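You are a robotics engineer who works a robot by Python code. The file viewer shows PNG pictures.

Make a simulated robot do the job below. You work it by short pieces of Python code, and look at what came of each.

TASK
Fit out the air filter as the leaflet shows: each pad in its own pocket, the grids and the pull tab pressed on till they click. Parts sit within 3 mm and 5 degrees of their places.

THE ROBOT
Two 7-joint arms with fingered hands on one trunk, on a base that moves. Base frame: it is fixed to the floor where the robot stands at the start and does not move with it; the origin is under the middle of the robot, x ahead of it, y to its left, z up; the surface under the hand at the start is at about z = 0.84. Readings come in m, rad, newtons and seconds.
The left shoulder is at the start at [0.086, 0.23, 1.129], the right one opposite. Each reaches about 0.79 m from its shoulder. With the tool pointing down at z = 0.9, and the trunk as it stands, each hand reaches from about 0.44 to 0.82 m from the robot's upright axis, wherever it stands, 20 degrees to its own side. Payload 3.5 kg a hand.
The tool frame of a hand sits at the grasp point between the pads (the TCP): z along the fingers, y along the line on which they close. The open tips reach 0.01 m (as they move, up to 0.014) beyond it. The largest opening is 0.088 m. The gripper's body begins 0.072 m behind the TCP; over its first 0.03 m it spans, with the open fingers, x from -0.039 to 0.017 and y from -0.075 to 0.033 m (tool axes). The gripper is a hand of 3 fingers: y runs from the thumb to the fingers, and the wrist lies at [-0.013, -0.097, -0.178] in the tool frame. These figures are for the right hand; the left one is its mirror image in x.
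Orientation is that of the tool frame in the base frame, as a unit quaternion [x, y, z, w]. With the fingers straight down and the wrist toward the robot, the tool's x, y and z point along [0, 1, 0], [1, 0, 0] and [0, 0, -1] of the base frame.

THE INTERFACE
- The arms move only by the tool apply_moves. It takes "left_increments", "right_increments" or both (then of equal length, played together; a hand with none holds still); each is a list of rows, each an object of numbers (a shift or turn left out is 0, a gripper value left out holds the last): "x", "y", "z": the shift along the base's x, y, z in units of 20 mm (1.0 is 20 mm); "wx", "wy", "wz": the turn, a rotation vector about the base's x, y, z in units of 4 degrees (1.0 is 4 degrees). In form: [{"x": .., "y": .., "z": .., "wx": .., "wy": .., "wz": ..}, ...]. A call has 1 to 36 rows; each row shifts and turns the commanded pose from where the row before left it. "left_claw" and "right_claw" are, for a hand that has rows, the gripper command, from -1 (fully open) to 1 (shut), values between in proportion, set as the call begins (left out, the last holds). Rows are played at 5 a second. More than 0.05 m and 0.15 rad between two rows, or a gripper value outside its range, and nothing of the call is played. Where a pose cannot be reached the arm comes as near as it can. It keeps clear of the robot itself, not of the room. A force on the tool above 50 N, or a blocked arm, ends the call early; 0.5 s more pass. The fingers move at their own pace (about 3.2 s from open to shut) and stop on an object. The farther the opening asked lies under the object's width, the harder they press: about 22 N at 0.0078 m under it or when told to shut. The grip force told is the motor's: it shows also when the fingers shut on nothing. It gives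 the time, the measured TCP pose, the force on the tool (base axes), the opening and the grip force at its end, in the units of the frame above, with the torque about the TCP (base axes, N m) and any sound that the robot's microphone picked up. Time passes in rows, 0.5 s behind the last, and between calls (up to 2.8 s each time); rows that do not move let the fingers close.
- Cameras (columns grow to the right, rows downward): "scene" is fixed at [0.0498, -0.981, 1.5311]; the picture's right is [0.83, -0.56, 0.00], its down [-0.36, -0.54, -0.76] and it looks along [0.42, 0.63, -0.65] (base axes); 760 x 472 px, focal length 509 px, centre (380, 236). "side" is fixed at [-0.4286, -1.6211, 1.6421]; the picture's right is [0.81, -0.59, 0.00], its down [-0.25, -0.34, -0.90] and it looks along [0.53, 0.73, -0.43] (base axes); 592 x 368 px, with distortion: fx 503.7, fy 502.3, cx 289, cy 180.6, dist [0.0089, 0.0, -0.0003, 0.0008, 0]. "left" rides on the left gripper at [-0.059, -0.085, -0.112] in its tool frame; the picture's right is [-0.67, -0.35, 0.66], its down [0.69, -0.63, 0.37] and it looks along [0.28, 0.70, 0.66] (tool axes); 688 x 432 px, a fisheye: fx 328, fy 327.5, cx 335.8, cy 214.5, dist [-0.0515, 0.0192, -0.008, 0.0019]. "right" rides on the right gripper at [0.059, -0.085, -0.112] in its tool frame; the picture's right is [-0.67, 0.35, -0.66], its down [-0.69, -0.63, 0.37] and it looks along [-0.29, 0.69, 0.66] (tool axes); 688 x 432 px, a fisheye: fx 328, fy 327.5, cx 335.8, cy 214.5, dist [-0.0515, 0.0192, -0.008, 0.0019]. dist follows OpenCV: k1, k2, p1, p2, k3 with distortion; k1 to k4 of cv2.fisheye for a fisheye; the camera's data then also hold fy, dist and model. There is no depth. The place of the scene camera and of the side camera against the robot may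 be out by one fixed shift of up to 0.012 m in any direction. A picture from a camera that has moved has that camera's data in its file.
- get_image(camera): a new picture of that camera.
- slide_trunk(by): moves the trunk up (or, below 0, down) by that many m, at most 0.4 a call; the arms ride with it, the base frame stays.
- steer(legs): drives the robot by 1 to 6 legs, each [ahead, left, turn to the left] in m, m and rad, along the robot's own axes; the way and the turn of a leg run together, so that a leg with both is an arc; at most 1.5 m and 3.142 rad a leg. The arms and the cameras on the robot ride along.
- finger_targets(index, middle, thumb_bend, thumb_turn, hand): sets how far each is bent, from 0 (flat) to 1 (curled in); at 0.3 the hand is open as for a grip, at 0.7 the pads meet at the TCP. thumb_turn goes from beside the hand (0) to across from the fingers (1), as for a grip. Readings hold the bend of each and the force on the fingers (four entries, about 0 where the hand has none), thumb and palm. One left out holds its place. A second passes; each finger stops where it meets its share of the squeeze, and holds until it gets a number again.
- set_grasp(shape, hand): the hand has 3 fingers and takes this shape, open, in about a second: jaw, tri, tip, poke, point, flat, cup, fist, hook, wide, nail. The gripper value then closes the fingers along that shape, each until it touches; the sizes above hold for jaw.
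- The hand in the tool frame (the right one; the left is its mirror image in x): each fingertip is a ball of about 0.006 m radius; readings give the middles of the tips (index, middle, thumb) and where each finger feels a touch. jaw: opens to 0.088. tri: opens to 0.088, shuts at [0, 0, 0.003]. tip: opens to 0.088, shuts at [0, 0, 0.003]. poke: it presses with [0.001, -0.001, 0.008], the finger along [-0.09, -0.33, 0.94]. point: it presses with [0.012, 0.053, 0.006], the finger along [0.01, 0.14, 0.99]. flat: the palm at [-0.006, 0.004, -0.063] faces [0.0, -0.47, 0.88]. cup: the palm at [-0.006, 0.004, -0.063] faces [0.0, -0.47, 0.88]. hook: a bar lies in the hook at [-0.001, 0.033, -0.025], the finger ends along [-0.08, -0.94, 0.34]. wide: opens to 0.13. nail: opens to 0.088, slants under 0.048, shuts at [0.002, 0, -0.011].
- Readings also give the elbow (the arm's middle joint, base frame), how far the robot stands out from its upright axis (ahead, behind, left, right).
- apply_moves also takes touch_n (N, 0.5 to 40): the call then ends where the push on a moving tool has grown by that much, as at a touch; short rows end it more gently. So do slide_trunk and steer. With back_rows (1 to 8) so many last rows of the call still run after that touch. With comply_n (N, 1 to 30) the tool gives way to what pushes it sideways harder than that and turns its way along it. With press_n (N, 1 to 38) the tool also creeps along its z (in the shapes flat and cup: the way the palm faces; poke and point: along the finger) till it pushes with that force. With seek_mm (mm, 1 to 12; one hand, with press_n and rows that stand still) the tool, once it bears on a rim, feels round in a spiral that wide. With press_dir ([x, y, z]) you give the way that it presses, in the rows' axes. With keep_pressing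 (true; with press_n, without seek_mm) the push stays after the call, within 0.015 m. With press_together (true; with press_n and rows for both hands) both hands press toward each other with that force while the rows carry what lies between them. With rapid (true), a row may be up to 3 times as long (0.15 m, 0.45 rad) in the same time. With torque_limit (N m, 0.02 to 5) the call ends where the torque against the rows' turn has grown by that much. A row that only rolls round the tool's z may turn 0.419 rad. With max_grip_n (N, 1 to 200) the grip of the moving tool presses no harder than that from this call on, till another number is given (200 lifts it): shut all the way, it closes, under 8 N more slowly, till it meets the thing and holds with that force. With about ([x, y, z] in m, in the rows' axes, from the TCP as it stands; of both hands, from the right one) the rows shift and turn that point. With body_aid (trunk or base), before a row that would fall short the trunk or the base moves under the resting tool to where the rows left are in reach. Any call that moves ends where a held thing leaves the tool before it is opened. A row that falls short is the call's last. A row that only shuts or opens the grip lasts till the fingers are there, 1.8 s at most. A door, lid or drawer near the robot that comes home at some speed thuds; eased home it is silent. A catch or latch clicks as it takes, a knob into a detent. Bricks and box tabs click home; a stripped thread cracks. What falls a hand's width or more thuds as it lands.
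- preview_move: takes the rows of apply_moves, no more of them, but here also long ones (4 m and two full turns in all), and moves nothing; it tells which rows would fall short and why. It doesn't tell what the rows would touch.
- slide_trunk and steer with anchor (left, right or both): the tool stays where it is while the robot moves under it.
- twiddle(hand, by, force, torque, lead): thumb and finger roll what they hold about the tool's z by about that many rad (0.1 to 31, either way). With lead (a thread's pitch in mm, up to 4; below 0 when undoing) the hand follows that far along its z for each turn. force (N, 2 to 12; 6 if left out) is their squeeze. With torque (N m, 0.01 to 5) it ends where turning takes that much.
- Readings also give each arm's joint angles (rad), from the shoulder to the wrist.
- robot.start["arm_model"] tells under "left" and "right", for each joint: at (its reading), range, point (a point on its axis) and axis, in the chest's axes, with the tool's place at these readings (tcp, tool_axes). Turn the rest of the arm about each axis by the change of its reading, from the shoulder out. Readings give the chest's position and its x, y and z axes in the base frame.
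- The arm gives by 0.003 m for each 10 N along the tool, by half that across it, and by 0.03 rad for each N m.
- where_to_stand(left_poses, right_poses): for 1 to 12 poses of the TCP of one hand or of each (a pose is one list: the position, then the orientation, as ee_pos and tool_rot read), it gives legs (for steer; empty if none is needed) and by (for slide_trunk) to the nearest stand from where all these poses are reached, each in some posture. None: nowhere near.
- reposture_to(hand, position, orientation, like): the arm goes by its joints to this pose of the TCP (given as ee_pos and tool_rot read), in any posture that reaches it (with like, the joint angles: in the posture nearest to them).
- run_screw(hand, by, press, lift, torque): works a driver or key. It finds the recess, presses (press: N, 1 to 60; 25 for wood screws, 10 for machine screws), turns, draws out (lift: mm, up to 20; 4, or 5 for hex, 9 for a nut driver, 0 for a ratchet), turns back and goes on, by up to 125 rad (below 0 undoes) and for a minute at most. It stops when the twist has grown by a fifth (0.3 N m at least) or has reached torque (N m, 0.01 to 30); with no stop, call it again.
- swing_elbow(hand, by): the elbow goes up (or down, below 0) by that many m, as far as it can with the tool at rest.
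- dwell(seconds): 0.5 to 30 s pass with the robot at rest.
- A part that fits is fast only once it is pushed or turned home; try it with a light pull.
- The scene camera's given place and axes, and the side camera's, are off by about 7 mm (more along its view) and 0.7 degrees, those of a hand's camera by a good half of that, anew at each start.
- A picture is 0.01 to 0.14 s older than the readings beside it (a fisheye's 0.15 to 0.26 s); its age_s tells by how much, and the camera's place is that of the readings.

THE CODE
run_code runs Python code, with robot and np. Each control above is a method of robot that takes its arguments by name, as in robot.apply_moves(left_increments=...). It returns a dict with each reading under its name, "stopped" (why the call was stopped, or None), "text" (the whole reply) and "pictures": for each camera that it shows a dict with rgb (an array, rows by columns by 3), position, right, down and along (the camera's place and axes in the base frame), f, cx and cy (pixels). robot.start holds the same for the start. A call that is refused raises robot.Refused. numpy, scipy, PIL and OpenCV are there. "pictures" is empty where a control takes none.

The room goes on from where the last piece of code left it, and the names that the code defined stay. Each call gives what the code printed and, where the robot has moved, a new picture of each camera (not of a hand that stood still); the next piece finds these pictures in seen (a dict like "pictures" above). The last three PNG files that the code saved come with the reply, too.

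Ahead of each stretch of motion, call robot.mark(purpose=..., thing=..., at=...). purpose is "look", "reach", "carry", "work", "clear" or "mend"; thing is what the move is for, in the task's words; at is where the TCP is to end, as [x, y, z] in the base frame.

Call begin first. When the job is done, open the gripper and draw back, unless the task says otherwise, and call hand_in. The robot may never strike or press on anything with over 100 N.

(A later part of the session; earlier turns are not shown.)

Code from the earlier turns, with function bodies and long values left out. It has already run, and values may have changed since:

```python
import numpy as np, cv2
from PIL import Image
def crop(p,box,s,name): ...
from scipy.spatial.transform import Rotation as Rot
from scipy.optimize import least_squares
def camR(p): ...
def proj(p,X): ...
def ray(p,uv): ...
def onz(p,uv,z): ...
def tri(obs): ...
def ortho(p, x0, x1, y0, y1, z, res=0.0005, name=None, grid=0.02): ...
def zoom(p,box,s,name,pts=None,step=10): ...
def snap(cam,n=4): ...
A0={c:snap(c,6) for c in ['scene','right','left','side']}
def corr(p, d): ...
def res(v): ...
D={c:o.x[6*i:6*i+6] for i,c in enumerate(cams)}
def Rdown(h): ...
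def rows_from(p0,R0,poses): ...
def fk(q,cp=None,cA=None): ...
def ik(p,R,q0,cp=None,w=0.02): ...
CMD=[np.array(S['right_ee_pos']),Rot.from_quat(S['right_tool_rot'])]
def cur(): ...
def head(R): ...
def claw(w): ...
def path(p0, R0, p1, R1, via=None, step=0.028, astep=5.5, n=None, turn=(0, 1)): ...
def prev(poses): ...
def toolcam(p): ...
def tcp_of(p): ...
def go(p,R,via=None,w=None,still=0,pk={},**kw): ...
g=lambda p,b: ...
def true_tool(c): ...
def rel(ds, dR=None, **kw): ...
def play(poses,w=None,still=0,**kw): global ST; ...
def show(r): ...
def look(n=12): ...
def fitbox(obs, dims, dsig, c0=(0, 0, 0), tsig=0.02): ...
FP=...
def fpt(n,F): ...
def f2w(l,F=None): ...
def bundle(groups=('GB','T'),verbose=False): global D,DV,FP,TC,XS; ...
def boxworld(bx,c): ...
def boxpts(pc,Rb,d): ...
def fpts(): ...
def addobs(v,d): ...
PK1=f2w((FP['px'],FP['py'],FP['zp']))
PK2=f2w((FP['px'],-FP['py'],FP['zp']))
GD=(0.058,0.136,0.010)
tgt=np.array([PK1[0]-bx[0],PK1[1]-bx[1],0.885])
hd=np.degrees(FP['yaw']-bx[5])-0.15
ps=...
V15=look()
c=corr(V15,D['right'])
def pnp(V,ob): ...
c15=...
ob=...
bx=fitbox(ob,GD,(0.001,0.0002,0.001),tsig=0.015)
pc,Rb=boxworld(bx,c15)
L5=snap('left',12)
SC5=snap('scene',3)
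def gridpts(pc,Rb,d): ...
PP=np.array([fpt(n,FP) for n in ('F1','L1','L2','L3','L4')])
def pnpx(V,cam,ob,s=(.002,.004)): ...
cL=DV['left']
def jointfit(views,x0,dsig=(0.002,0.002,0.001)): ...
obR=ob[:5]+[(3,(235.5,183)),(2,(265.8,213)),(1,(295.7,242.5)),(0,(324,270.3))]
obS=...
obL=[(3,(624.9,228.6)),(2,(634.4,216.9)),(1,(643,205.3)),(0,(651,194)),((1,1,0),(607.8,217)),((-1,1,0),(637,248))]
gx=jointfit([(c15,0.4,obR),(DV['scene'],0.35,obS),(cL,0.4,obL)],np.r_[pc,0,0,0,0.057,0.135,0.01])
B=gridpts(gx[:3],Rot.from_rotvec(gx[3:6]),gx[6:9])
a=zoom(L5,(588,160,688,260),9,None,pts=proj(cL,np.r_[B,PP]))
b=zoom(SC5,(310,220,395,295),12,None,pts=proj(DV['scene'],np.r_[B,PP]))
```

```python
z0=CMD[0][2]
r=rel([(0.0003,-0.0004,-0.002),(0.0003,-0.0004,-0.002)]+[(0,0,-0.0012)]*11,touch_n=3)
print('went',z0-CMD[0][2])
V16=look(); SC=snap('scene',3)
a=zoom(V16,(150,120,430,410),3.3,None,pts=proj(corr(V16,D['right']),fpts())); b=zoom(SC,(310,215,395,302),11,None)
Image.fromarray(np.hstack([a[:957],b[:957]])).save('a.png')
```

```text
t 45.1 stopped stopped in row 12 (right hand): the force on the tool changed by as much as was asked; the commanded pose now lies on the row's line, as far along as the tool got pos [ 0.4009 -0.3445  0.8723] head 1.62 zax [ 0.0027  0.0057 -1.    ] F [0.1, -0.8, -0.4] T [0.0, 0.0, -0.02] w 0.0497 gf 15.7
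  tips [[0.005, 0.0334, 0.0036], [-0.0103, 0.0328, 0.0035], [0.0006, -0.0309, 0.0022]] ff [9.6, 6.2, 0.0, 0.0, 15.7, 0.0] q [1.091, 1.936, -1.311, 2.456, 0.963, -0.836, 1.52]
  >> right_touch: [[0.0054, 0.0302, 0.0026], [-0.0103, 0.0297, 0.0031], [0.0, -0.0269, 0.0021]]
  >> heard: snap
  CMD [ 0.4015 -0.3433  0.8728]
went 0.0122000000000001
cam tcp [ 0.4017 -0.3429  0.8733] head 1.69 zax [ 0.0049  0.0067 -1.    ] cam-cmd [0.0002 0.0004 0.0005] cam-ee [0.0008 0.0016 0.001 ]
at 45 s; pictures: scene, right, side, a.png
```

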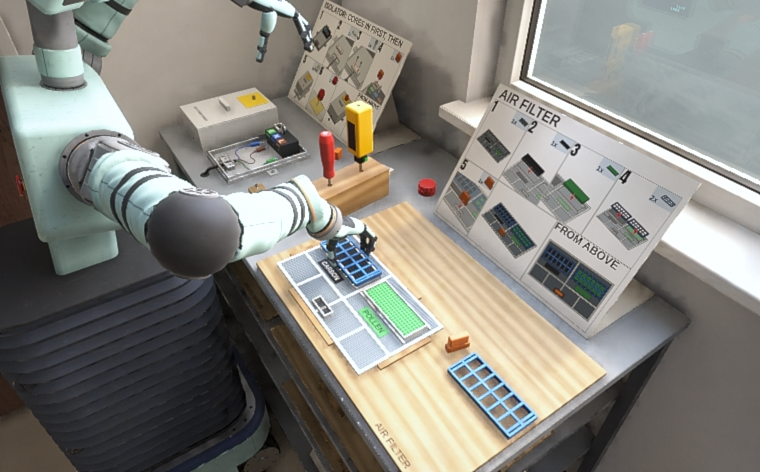

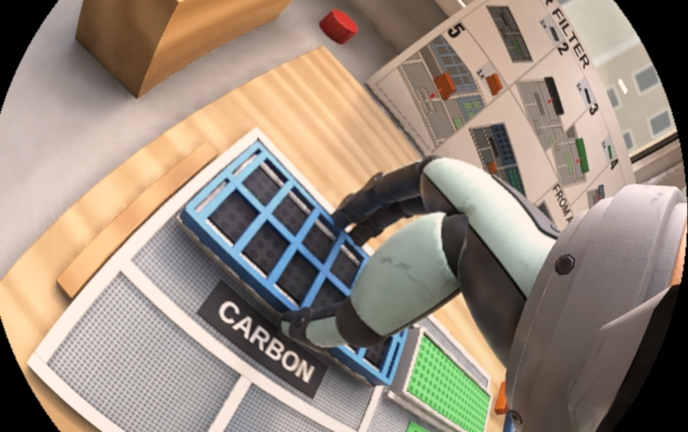

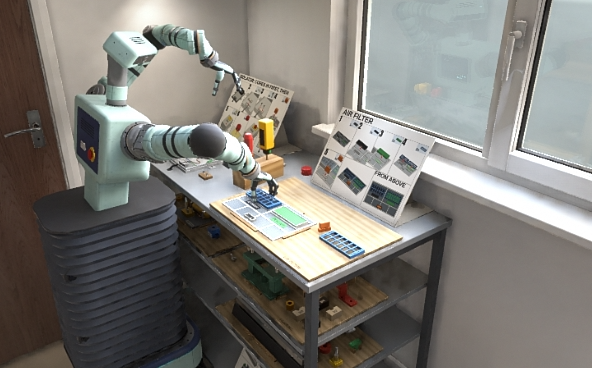

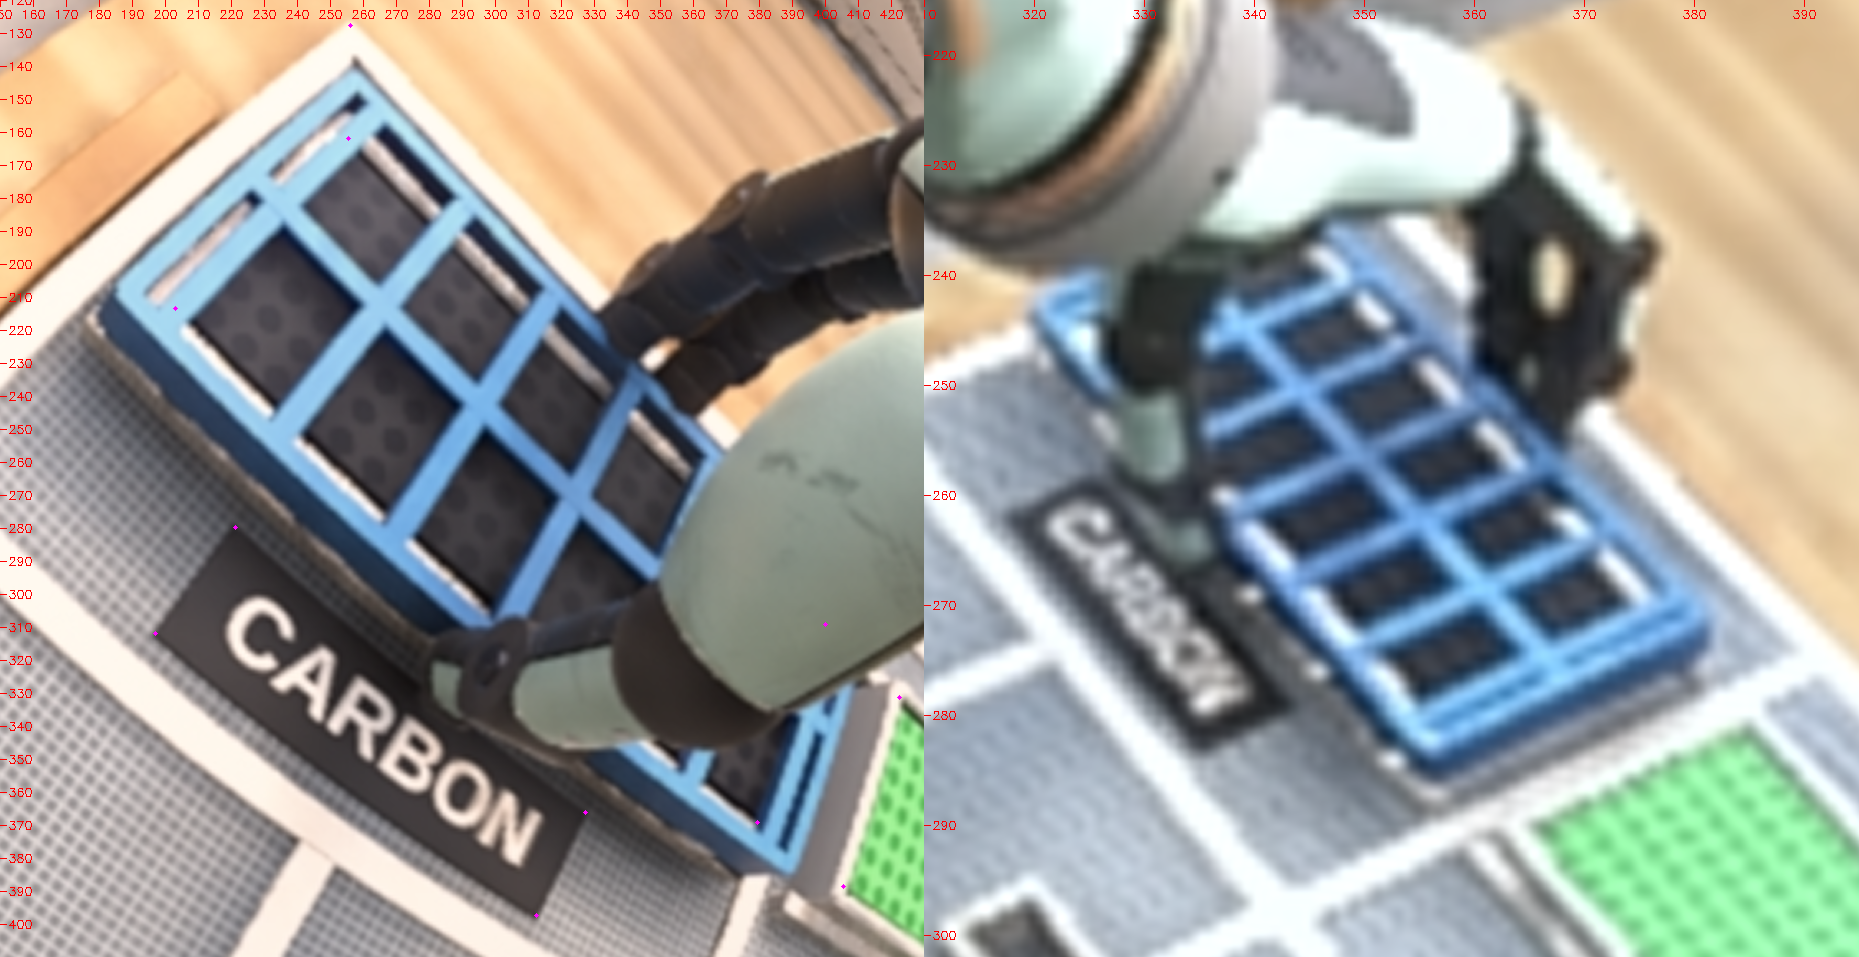

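```python
robot.mark(purpose='work',thing='first grid',at=[0.4015,-0.3433,0.871])
z0=CMD[0][2]
r=rel([(0,0,-0.001)]*7,touch_n=14)
print('went',z0-CMD[0][2])
V17=look(); SC17=snap('scene',3)
a=zoom(V17,(150,120,430,410),3.3,None,pts=proj(corr(V17,D['right']),fpts())); b=zoom(SC17,(310,215,395,302),11,None)
Image.fromarray(np.hstack([a[:957],b[:957]])).save('a.png')
```

```text
t 46.7 stopped None pos [ 0.401  -0.3445  0.8697] head 1.46 zax [ 0.0057 -0.0056 -1.    ] F [-0.5, -0.1, 12.4] T [0.02, -0.04, -0.04] w 0.0493 gf 16.3
  tips [[0.005, 0.0334, 0.0036], [-0.0103, 0.0328, 0.0035], [0.0006, -0.0309, 0.0022]] ff [9.8, 6.2, 0.2, 0.1, 16.4, 0.0] q [1.084, 1.923, -1.311, 2.452, 0.948, -0.85, 1.532]
  >> right_touch: [[0.0053, 0.0299, 0.0032], [-0.0101, 0.03, 0.0034], [0.0, -0.0269, 0.0012]]
  CMD [ 0.4015 -0.3433  0.8658]
went 0.007000000000000006
cam tcp [ 0.4023 -0.3434  0.8705] head 1.60 zax [ 0.0074 -0.004  -1.    ] cam-cmd [ 0.0008 -0.      0.0047] cam-ee [0.0013 0.0011 0.0008]
at 47 s; pictures: scene, side, a.png
```

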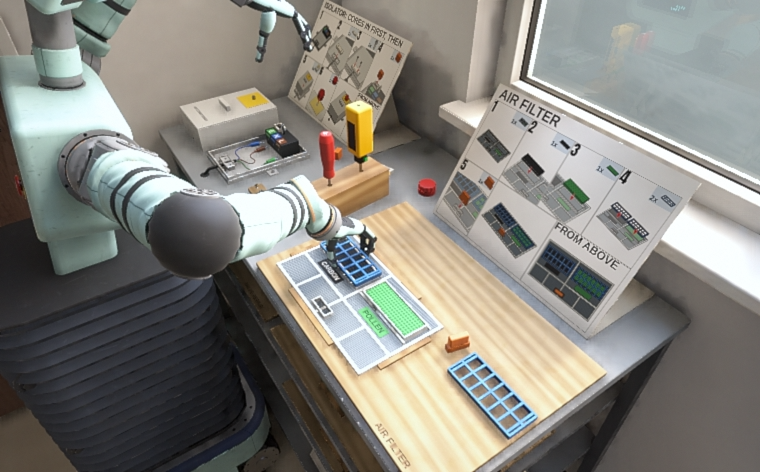

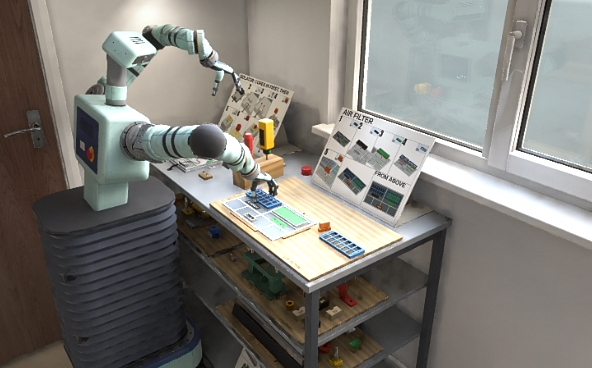

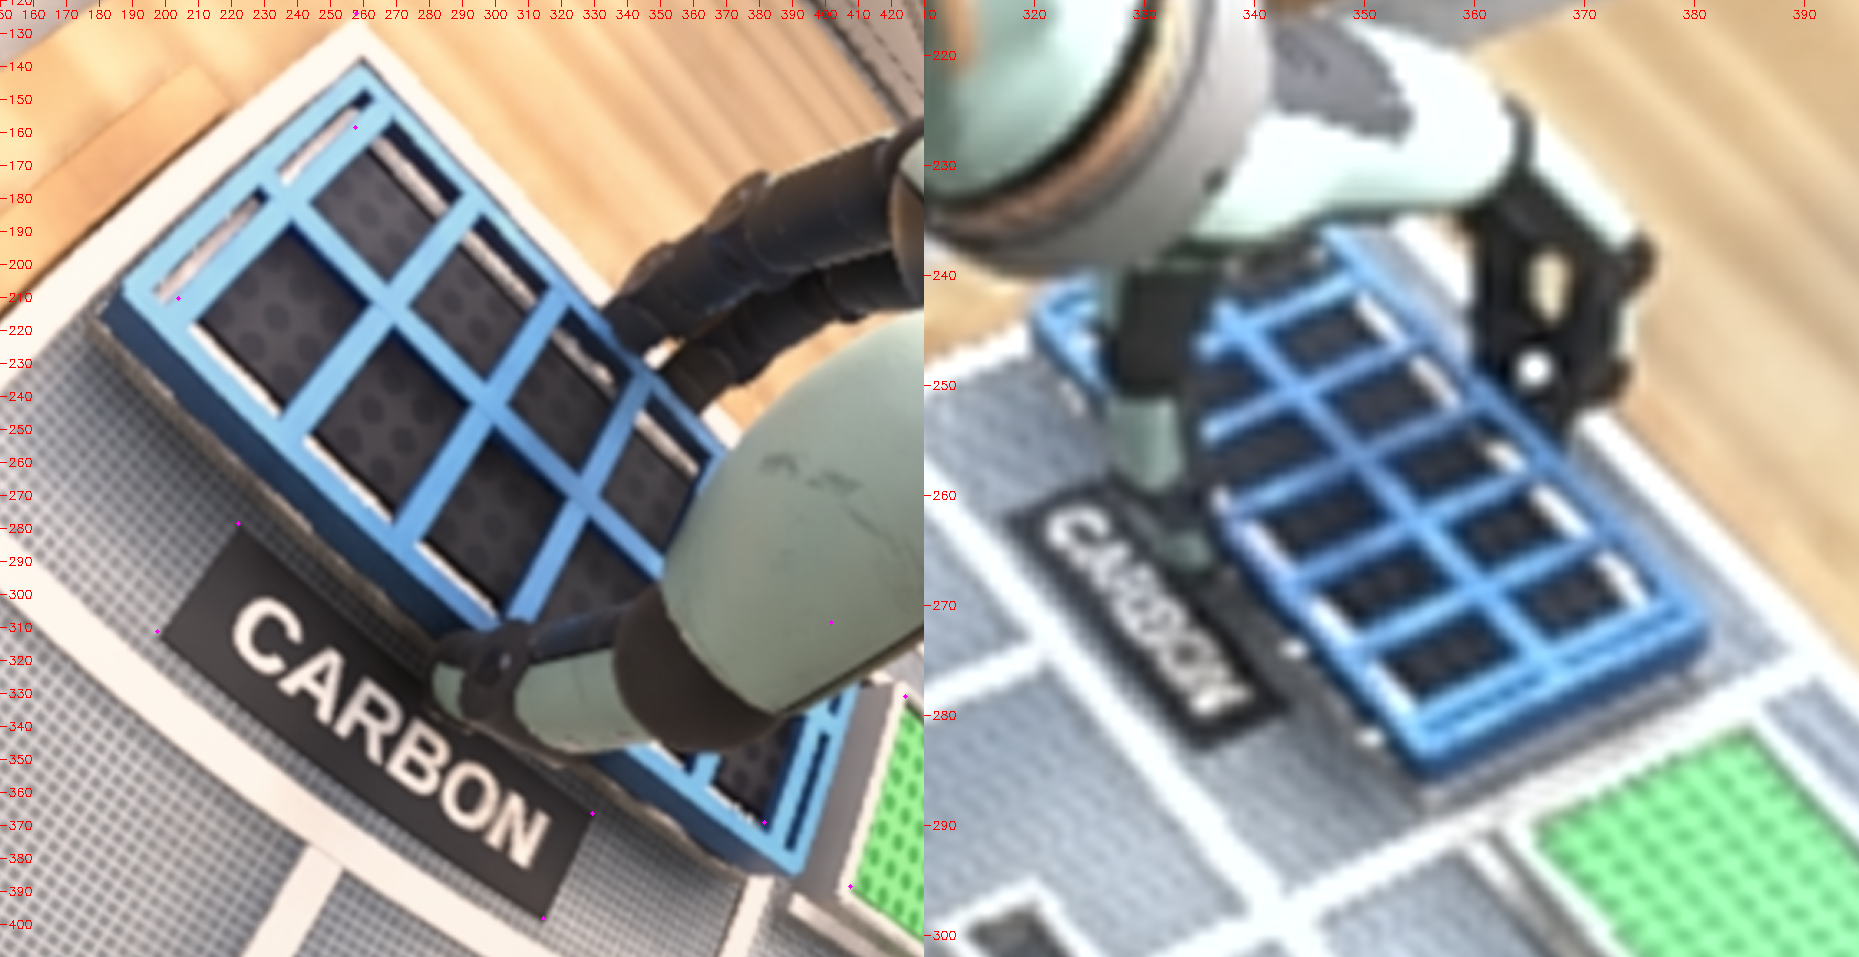

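```python
r=rel([(0,0,0.003),(0,0,0.003),(0,0,0.0015),(0,0,0.001),(0,0,0.0007)],still=2)
V18=look(); SC18=snap('scene',3)
for nm,b in dict(label=(190,280,330,400),grid=(210,150,320,290),leaflet=(400,20,560,130),block=(80,10,240,110)).items():
    print(nm,np.round(cv2.phaseCorrelate(g(V16,b),g(V18,b),cv2.createHanningWindow((b[2]-b[0],b[3]-b[1]),cv2.CV_32F))[0],2))
a=zoom(V18,(150,120,430,410),3.3,None); b=zoom(SC18,(310,215,395,302),11,None)
Image.fromarray(np.hstack([a[:957],b[:957]])).save('a.png')
```

```text
t 48.2 stopped None pos [ 0.4001 -0.3442  0.8729] head 1.46 zax [ 0.     -0.0028 -1.    ] F [-0.5, -0.4, -1.3] T [-0.03, -0.04, -0.02] w 0.0491 gf 15.7
  tips [[0.005, 0.0334, 0.0036], [-0.0095, 0.0325, 0.0043], [0.0006, -0.0309, 0.0022]] ff [10.2, 5.5, 0.0, 0.0, 15.8, 0.0] q [1.091, 1.932, -1.302, 2.459, 0.976, -0.853, 1.52]
  >> left_mean force: [-0.14, -0.47, 0.1]
  >> right_mean force: [-0.32, 0.21, -1.19]
  >> right_touch: [[0.0055, 0.0301, 0.0029], [-0.0092, 0.0296, 0.004], [-0.0002, -0.0275, 0.002]]
  CMD [ 0.4015 -0.3433  0.875 ]
cam tcp [ 0.402  -0.3432  0.8735] head 1.64 zax [ 0.0034 -0.0009 -1.    ] cam-cmd [ 0.0005  0.0001 -0.0015] cam-ee [0.0019 0.001  0.0006]
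label [0.38 0.6 ]
grid [0.23 0.05]
leaflet [-0.76  1.2 ]
block [0.11 1.02]
at 48 s; pictures: scene, right, side, a.png
```

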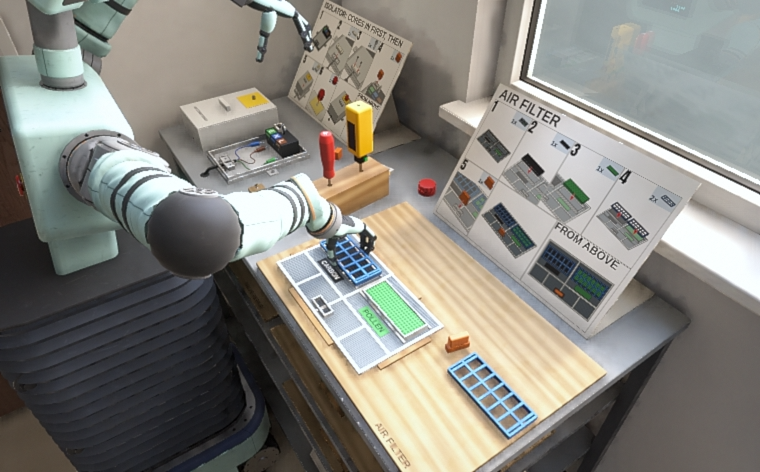

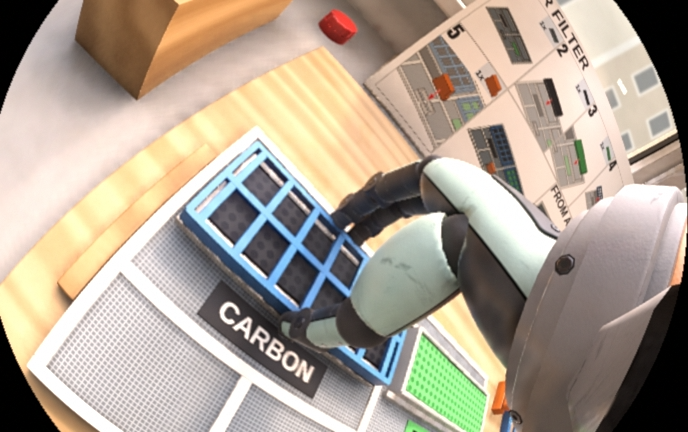

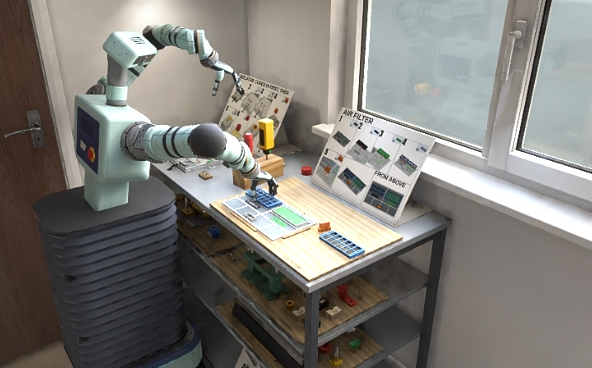

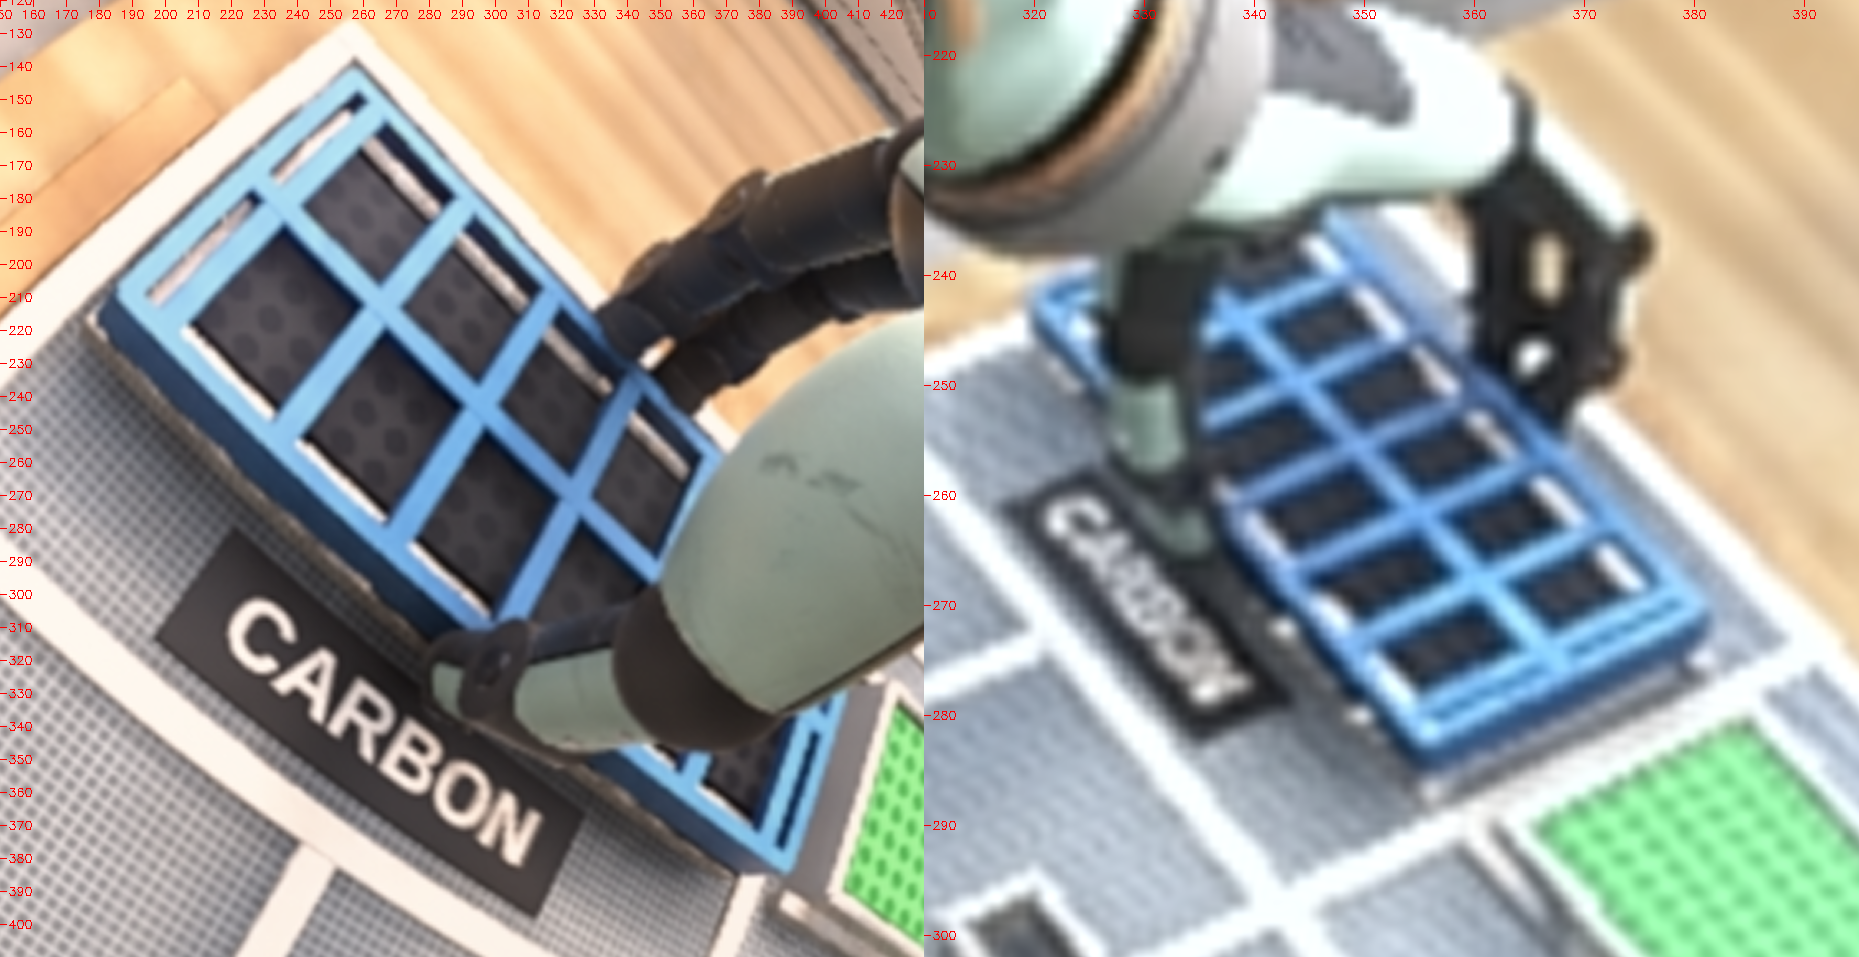

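```python
r=rel([(0,0,-0.0015),(0,0,-0.0012)])
robot.mark(purpose='clear',thing='first grid',at=[0.4015,-0.3433,0.89])
r=rel([(0,0,0),(0,0,0),(0,0,0.001),(0,0,0.006),(0,-0.001,0.009)],w=0.076)
V19=look(); SC19=snap('scene',3)
tgt=np.array([0.4315,-0.705,0.880])
ps=path(CMD[0],CMD[1],tgt,Rdown(1.0),via=[CMD[0]+[0.0,-0.03,0.04],tgt+[0,0.06,0.05],tgt+[0,0,0.06]],step=0.03)
prev(ps); print(np.array([p for p,R in ps]))
zoom(V19,(150,120,430,410),3.3,'a.png',pts=proj(corr(V19,D['right']),fpts()))
```

```text
t 48.9 stopped None pos [ 0.3995 -0.3438  0.872 ] head 1.46 zax [ 0.0014 -0.0014 -1.    ] F [-0.9, -1.2, 2.2] T [-0.01, -0.07, -0.03] w 0.0491 gf 15.6
  tips [[0.005, 0.0334, 0.0036], [-0.0095, 0.0325, 0.0043], [0.0006, -0.0309, 0.0022]] ff [9.7, 5.5, 0.0, 0.0, 15.8, 0.0] q [1.086, 1.927, -1.306, 2.457, 0.962, -0.855, 1.531]
  >> right_touch: [[0.0046, 0.0293, 0.0029], [-0.0091, 0.0296, 0.0045], [-0.0002, -0.0269, 0.0016]]
  CMD [ 0.4015 -0.3433  0.8723]
t 51.2 stopped None pos [ 0.4001 -0.3431  0.8858] head 1.62 zax [ 0.0014 -0.0014 -1.    ] F [-1.2, -0.1, 0.2] T [-0.01, -0.02, -0.01] w 0.0753 gf 0.1
  tips [[0.0044, 0.0433, 0.0043], [-0.0085, 0.044, 0.0029], [-0.0001, -0.0445, 0.0018]] ff [0.0, 0.0, 0.0, 0.1, 0.0, 0.0] q [1.112, 1.963, -1.278, 2.47, 1.052, -0.855, 1.473]
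  CMD [ 0.4015 -0.3443  0.8883]
cam tcp [ 0.4017 -0.3443  0.8875] head 1.70 zax [ 0.0026 -0.0022 -1.    ] cam-cmd [ 0.0002  0.     -0.0008] cam-ee [ 0.0016 -0.0012  0.0017]
every row is in reach
right fingertips at the last pose, as now bent (base frame): [[0.473, -0.699, 0.874], [0.474, -0.713, 0.875], [0.385, -0.705, 0.876]]
[[ 0.4019 -0.3533  0.8955]
 [ 0.403  -0.3678  0.9018]
 [ 0.4046 -0.3866  0.9071]
 [ 0.4066 -0.4088  0.9117]
 [ 0.4089 -0.4337  0.9157]
 [ 0.4114 -0.4607  0.919 ]
 [ 0.4141 -0.4892  0.9218]
 [ 0.4168 -0.5187  0.924 ]
 [ 0.4195 -0.5484  0.9255]
 [ 0.4222 -0.5779  0.9264]
 [ 0.4247 -0.6066  0.9263]
 [ 0.4269 -0.6338  0.925 ]
 [ 0.4288 -0.6589  0.9221]
 [ 0.4303 -0.6808  0.9162]
 [ 0.4312 -0.6971  0.9056]
 [ 0.4315 -0.7039  0.8915]
 [ 0.4315 -0.705   0.88  ]]
at 51 s; pictures: scene, right, side, a.png
```

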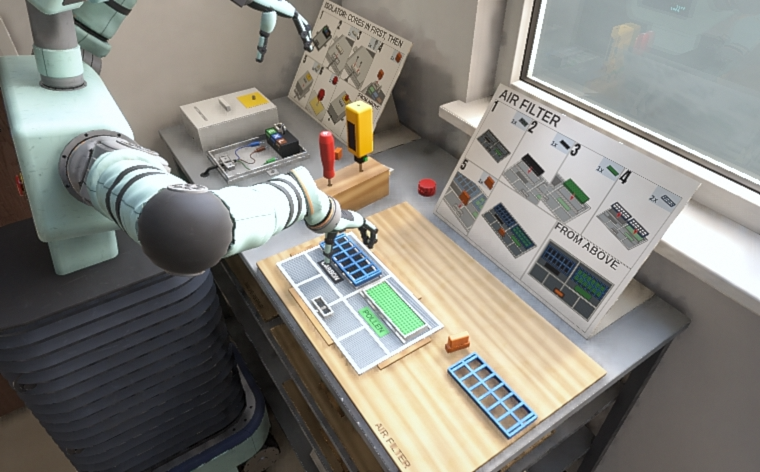

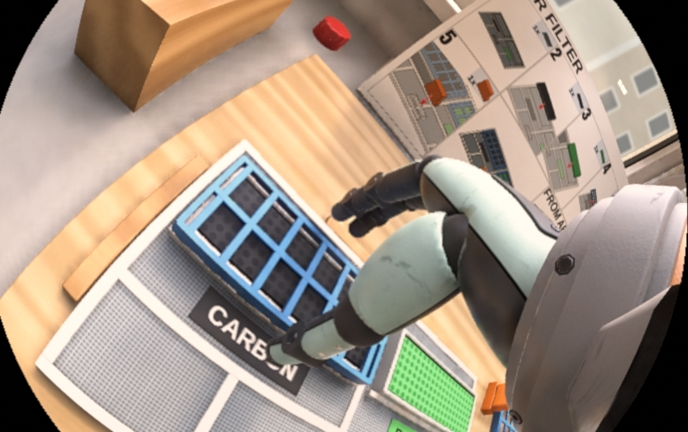

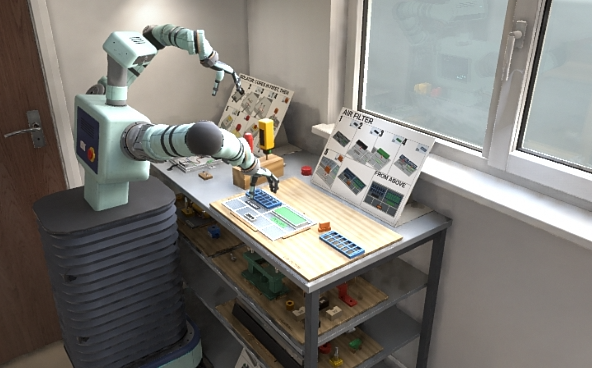

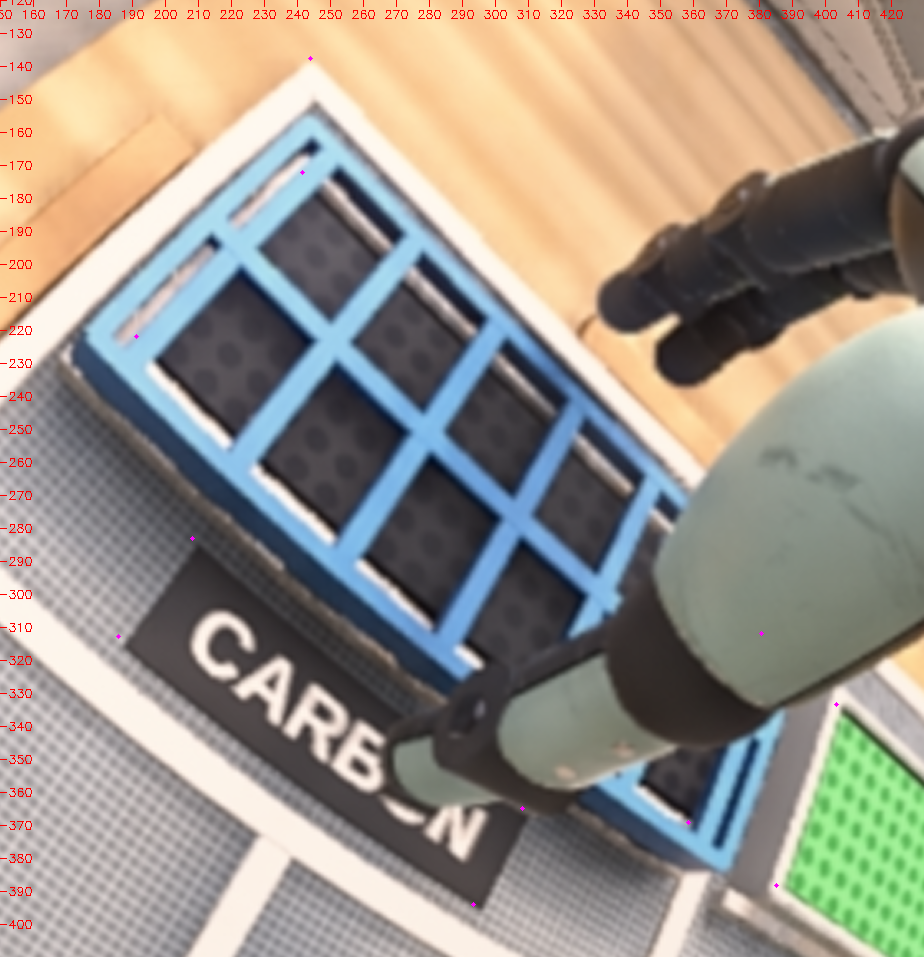

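```python
robot.mark(purpose='reach',thing='second grid',at=[0.4315,-0.705,0.863])
play(ps,still=1)
V20=look(); c=corr(V20,D['right'])
ortho(c,0.36,0.50,-0.79,-0.55,0.864,0.00025,'b.png',0.02)
```

```text
t 57.6 stopped None pos [ 0.4295 -0.7057  0.8782] head 0.73 zax [ 0.0042  0.0014 -1.    ] F [0.4, -0.3, 0.4] T [0.04, -0.02, 0.01] w 0.0753 gf 0.1
  tips [[0.0044, 0.0433, 0.0043], [-0.0085, 0.044, 0.0029], [-0.0001, -0.0445, 0.0018]] ff [0.0, 0.0, 0.0, 0.0, 0.0, 0.0] q [0.15, 1.676, -0.309, 0.991, -1.061, 0.965, 2.051]
  CMD [ 0.4315 -0.705   0.88  ]
cam tcp [ 0.431  -0.7056  0.8777] head 0.83 zax [ 0.005  -0.0022 -1.    ] cam-cmd [-0.0005 -0.0006 -0.0023] cam-ee [ 0.0015  0.0001 -0.0005]
at 58 s; pictures: scene, right, side, b.png
```

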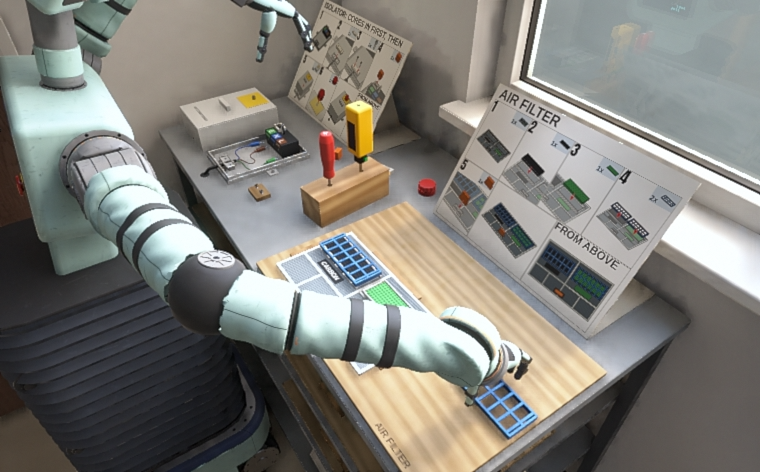

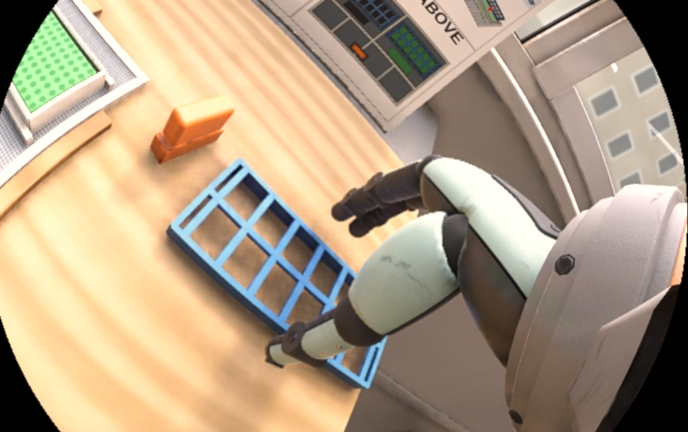

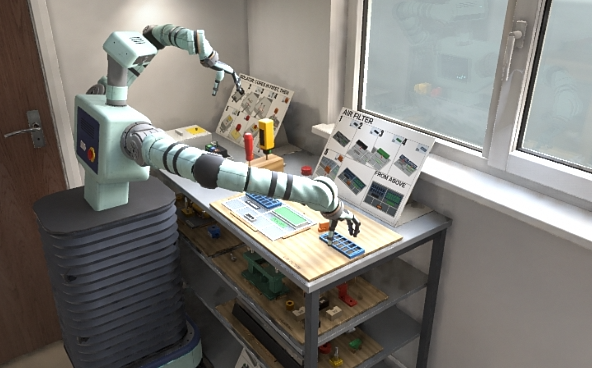

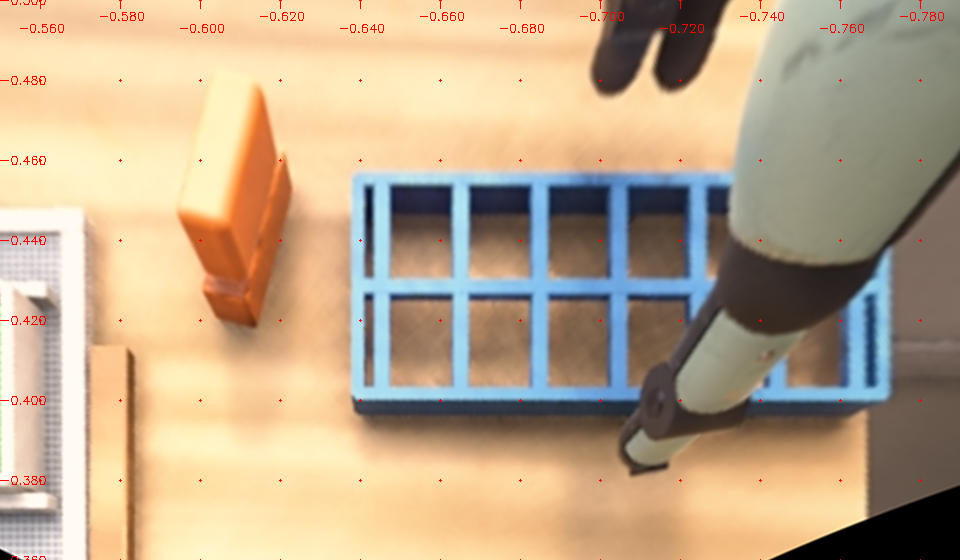

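```python
r=rel([(-0.0004,0.0002,-0.004),(-0.0004,0.0002,-0.005),(0,0,-0.003),(0,0,-0.0014),(0,0,-0.0008)],touch_n=2.5)
r=rel([(0,0,0.0007 if r['stopped'] else 0)],w=0.0,still=2,max_grip_n=16)
V21=look()
zoom(V21,(120,70,420,400),3.8,'a.png',step=20,pts=proj(corr(V21,D['right']),fpts()))
```

```text
t 58.9 stopped None pos [ 0.4303 -0.7047  0.8646] head 0.81 zax [ 0.0042  0.0014 -1.    ] F [1.3, -0.4, -0.8] T [0.04, 0.0, -0.01] w 0.0753 gf 0.1
  tips [[0.0044, 0.0433, 0.0043], [-0.0085, 0.044, 0.0029], [-0.0001, -0.0445, 0.0018]] ff [0.0, 0.0, 0.0, 0.1, 0.0, 0.0] q [0.161, 1.648, -0.319, 0.984, -1.072, 0.948, 2.047]
  CMD [ 0.4307 -0.7046  0.8658]
t 60.6 stopped None pos [ 0.4285 -0.7042  0.864 ] head 0.81 zax [ 0.0028  0.     -1.    ] F [0.2, 0.5, 0.5] T [0.01, 0.03, 0.03] w 0.0518 gf 16.0
  tips [[0.0052, 0.0318, 0.0027], [-0.0085, 0.0324, 0.0029], [-0.0002, -0.0323, 0.0029]] ff [10.5, 5.4, 0.1, 0.1, 15.6, 0.0] q [0.159, 1.646, -0.319, 0.984, -1.07, 0.948, 2.046]
  >> left_mean force: [0.09, -0.19, -0.11]
  >> right_mean force: [-0.1, -0.23, 0.17]
  >> right_touch: [[0.005, 0.0287, 0.0032], [-0.0094, 0.0291, 0.0031], [-0.0001, -0.0278, 0.0024]]
  CMD [ 0.4307 -0.7046  0.8658]
cam tcp [ 0.4312 -0.7035  0.8649] head 0.84 zax [ 0.0071  0.0012 -1.    ] cam-cmd [ 0.0005  0.0011 -0.0009] cam-ee [0.0027 0.0007 0.0009]
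at 61 s; pictures: scene, right, side, a.png
```

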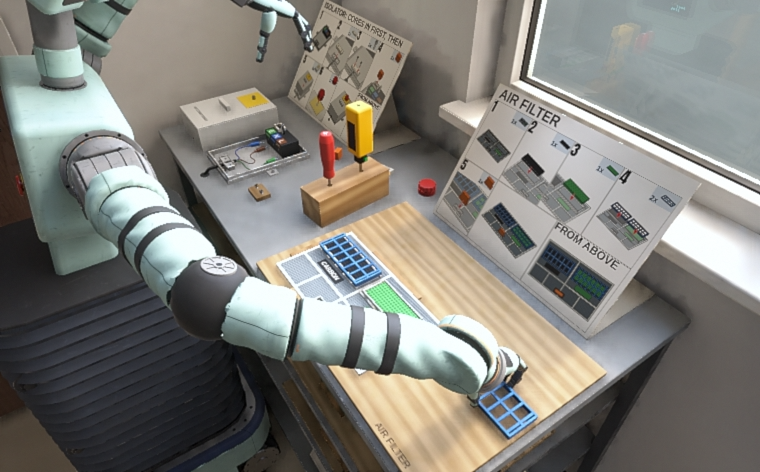

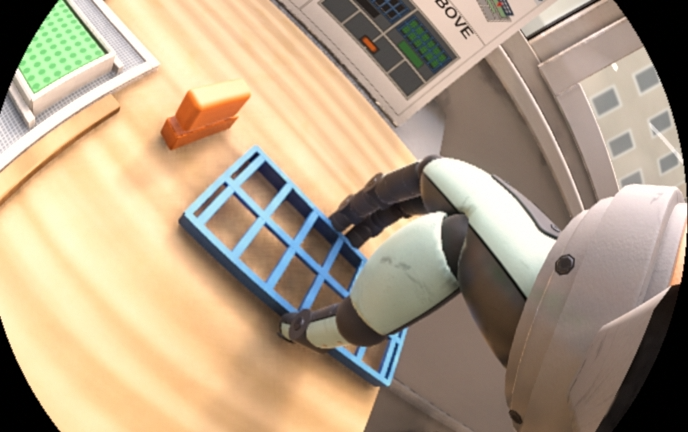

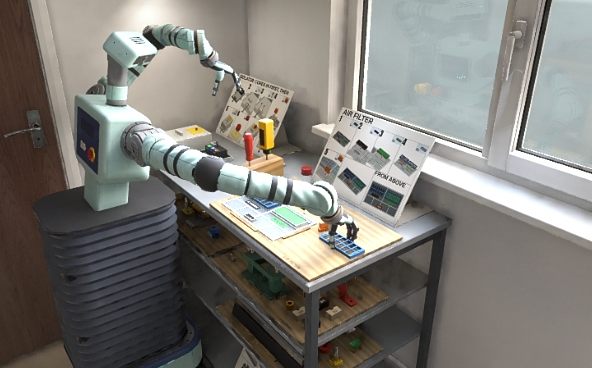

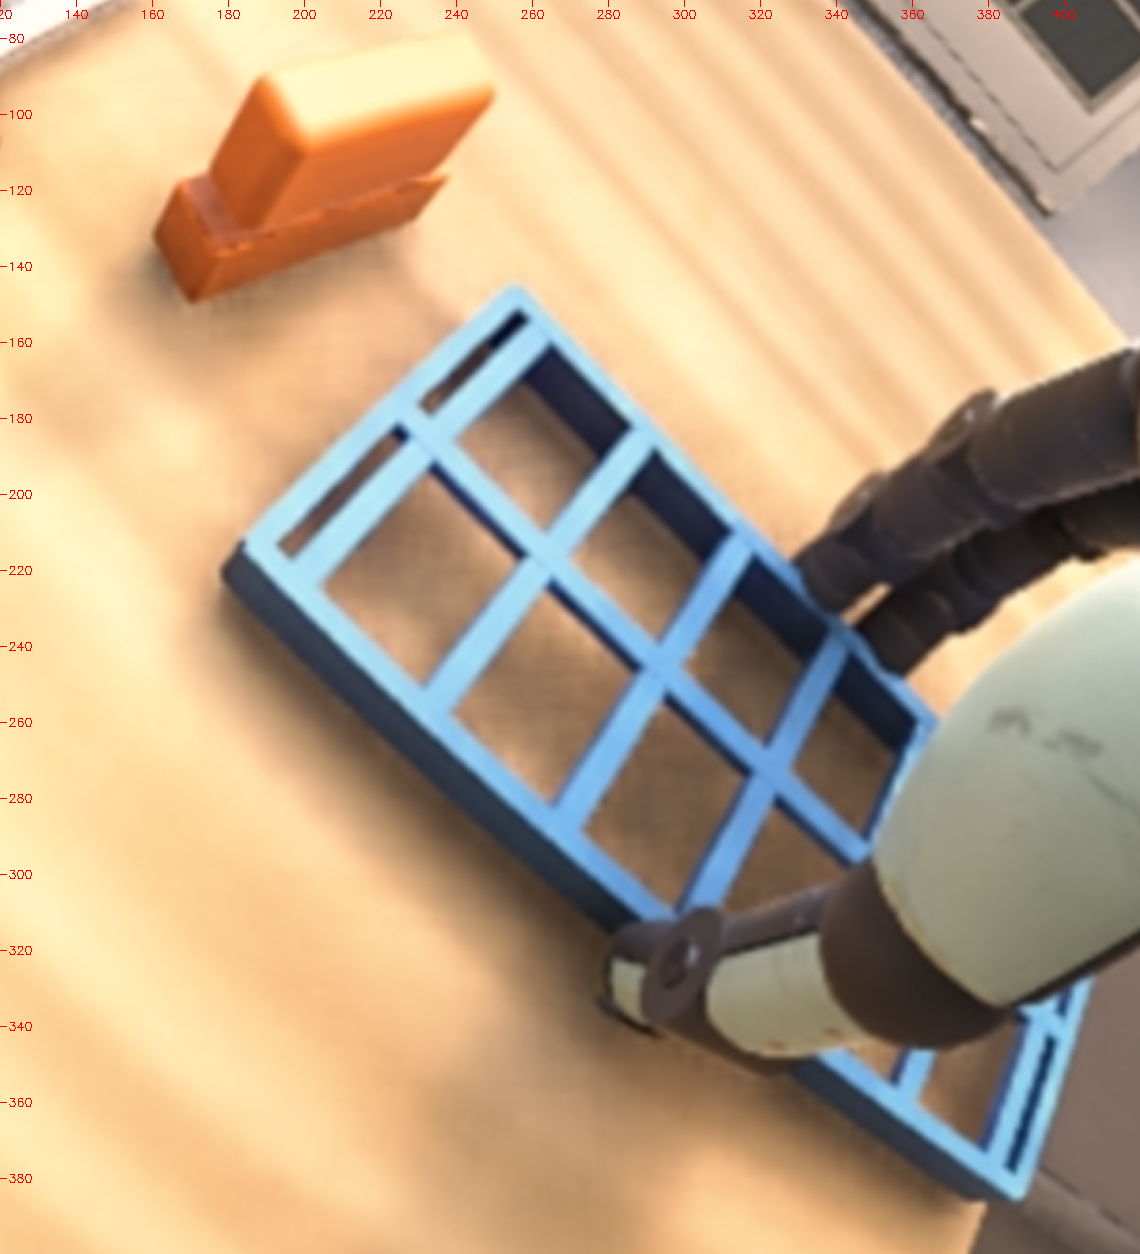

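```python
GD=(0.0562,0.134,0.010)
def gob(c11,cm1,cmb,cr,crb,x3,x2,x1,x0):
    o=[((1,1,0),c11),((-1,1,0),cm1),((-1,1,1),cmb),((-1,-1,0),cr),((-1,-1,1),crb),((0,59.4/67,0),x3),((0,39.6/67,0),x2),((0,19.8/67,0),x1),((0,0,0),x0)]
    return [a for a in o if a[1] is not None]
c19=pnp(V19,dict(F1=(244.7,138.5),L2=(187.7,316),L3=(296.3,395.5),L1=(210,285),Q1=(405.3,333.6),Q2=(388,389)))
b=fitbox(gob((244,153),(175.2,219.2),None,(371,384),None,(222.7,195),(251,223.5),(279,251),(306.3,276.7)),GD,(0.0005,0.0001,0.0005),c0=(0,0,-0.015),tsig=0.008)
pc,Rb=boxworld(b,c19); print('seated grid',pc,Rb.as_euler('xyz',degrees=True),PK1)
bx=fitbox(gob((255.8,144),(184,211.6),(178,220.3),(388.6,386),(374.5,386),(233.7,186.7),(263.7,216),(293.4,244.7),(322,272.3)),GD,(0.0005,0.0001,0.0005),tsig=0.01)
tgt=np.array([PK2[0]-bx[0],PK2[1]-bx[1],0.886]); hd=np.degrees(FP['yaw']-bx[5])-0.05; print(tgt,hd)
ps=path(CMD[0],CMD[1],tgt,Rdown(hd),via=[CMD[0]+[0,0,0.05],CMD[0]+[0,-0.005,0.095],CMD[0]+[-0.01,0.05,0.06],tgt+[0,-0.01,0.045],tgt+[0,0,0.04]],step=0.024,turn=(0.1,0.95))
prev(ps); print(np.array([p for p,R in ps]))
```

```text
pnp d [-0.0012 -0.0008  0.0008 -0.0015  0.0007  0.0048] res [-0.   0.   0.  -0.7 -0.1  0.3  0.1  0.3  0.3  0.2 -0.4 -0.1]
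 tool [ 0.4022 -0.3433  0.8865] head 1.45 [ 0.0034  0.0002 -1.    ]
centre [ 0.0004  0.0003 -0.0132] rot deg [ 0.0902  0.0794 -1.2336] dims [0.0557 0.134  0.01  ] res [-0.5  1.  -0.4  0.5 -0.7  0.3 -0.1 -0.7  0.2 -0.4  0.6 -0.3  0.7 -0.3]
seated grid [ 0.4026 -0.343   0.8733] [ 0.0992 -0.1131  0.2196] [ 0.4034 -0.3436  0.868 ]
centre [ 0.0006 -0.0008 -0.0018] rot deg [-0.999   0.0003 -1.7685] dims [0.0562 0.134  0.0098] res [-0.2  1.  -0.7 -0.1 -0.6 -0.  -0.7 -0.5  0.1 -0.1  0.4 -0.9  0.4  0.   0.6  0.5  0.5 -0. ]
[ 0.4024 -0.4903  0.886 ] 1.536295635050581
every row is in reach
right fingertips at the last pose, as now bent (base frame): [[0.433, -0.484, 0.881], [0.433, -0.498, 0.881], [0.369, -0.491, 0.881]]
[[ 0.4307 -0.7046  0.8749]
 [ 0.4306 -0.7045  0.8875]
 [ 0.4302 -0.7028  0.9031]
 [ 0.4288 -0.6949  0.9192]
 [ 0.4261 -0.6777  0.929 ]
 [ 0.423  -0.6565  0.9325]
 [ 0.4199 -0.634   0.9331]
 [ 0.4168 -0.611   0.9324]
 [ 0.4138 -0.588   0.9307]
 [ 0.411  -0.5656  0.9285]
 [ 0.4083 -0.5442  0.9256]
 [ 0.406  -0.5245  0.9218]
 [ 0.4041 -0.5074  0.9161]
 [ 0.4028 -0.495   0.9068]
 [ 0.4024 -0.4908  0.8951]
 [ 0.4024 -0.4903  0.886 ]]
at 61 s; pictures: scene, side
```

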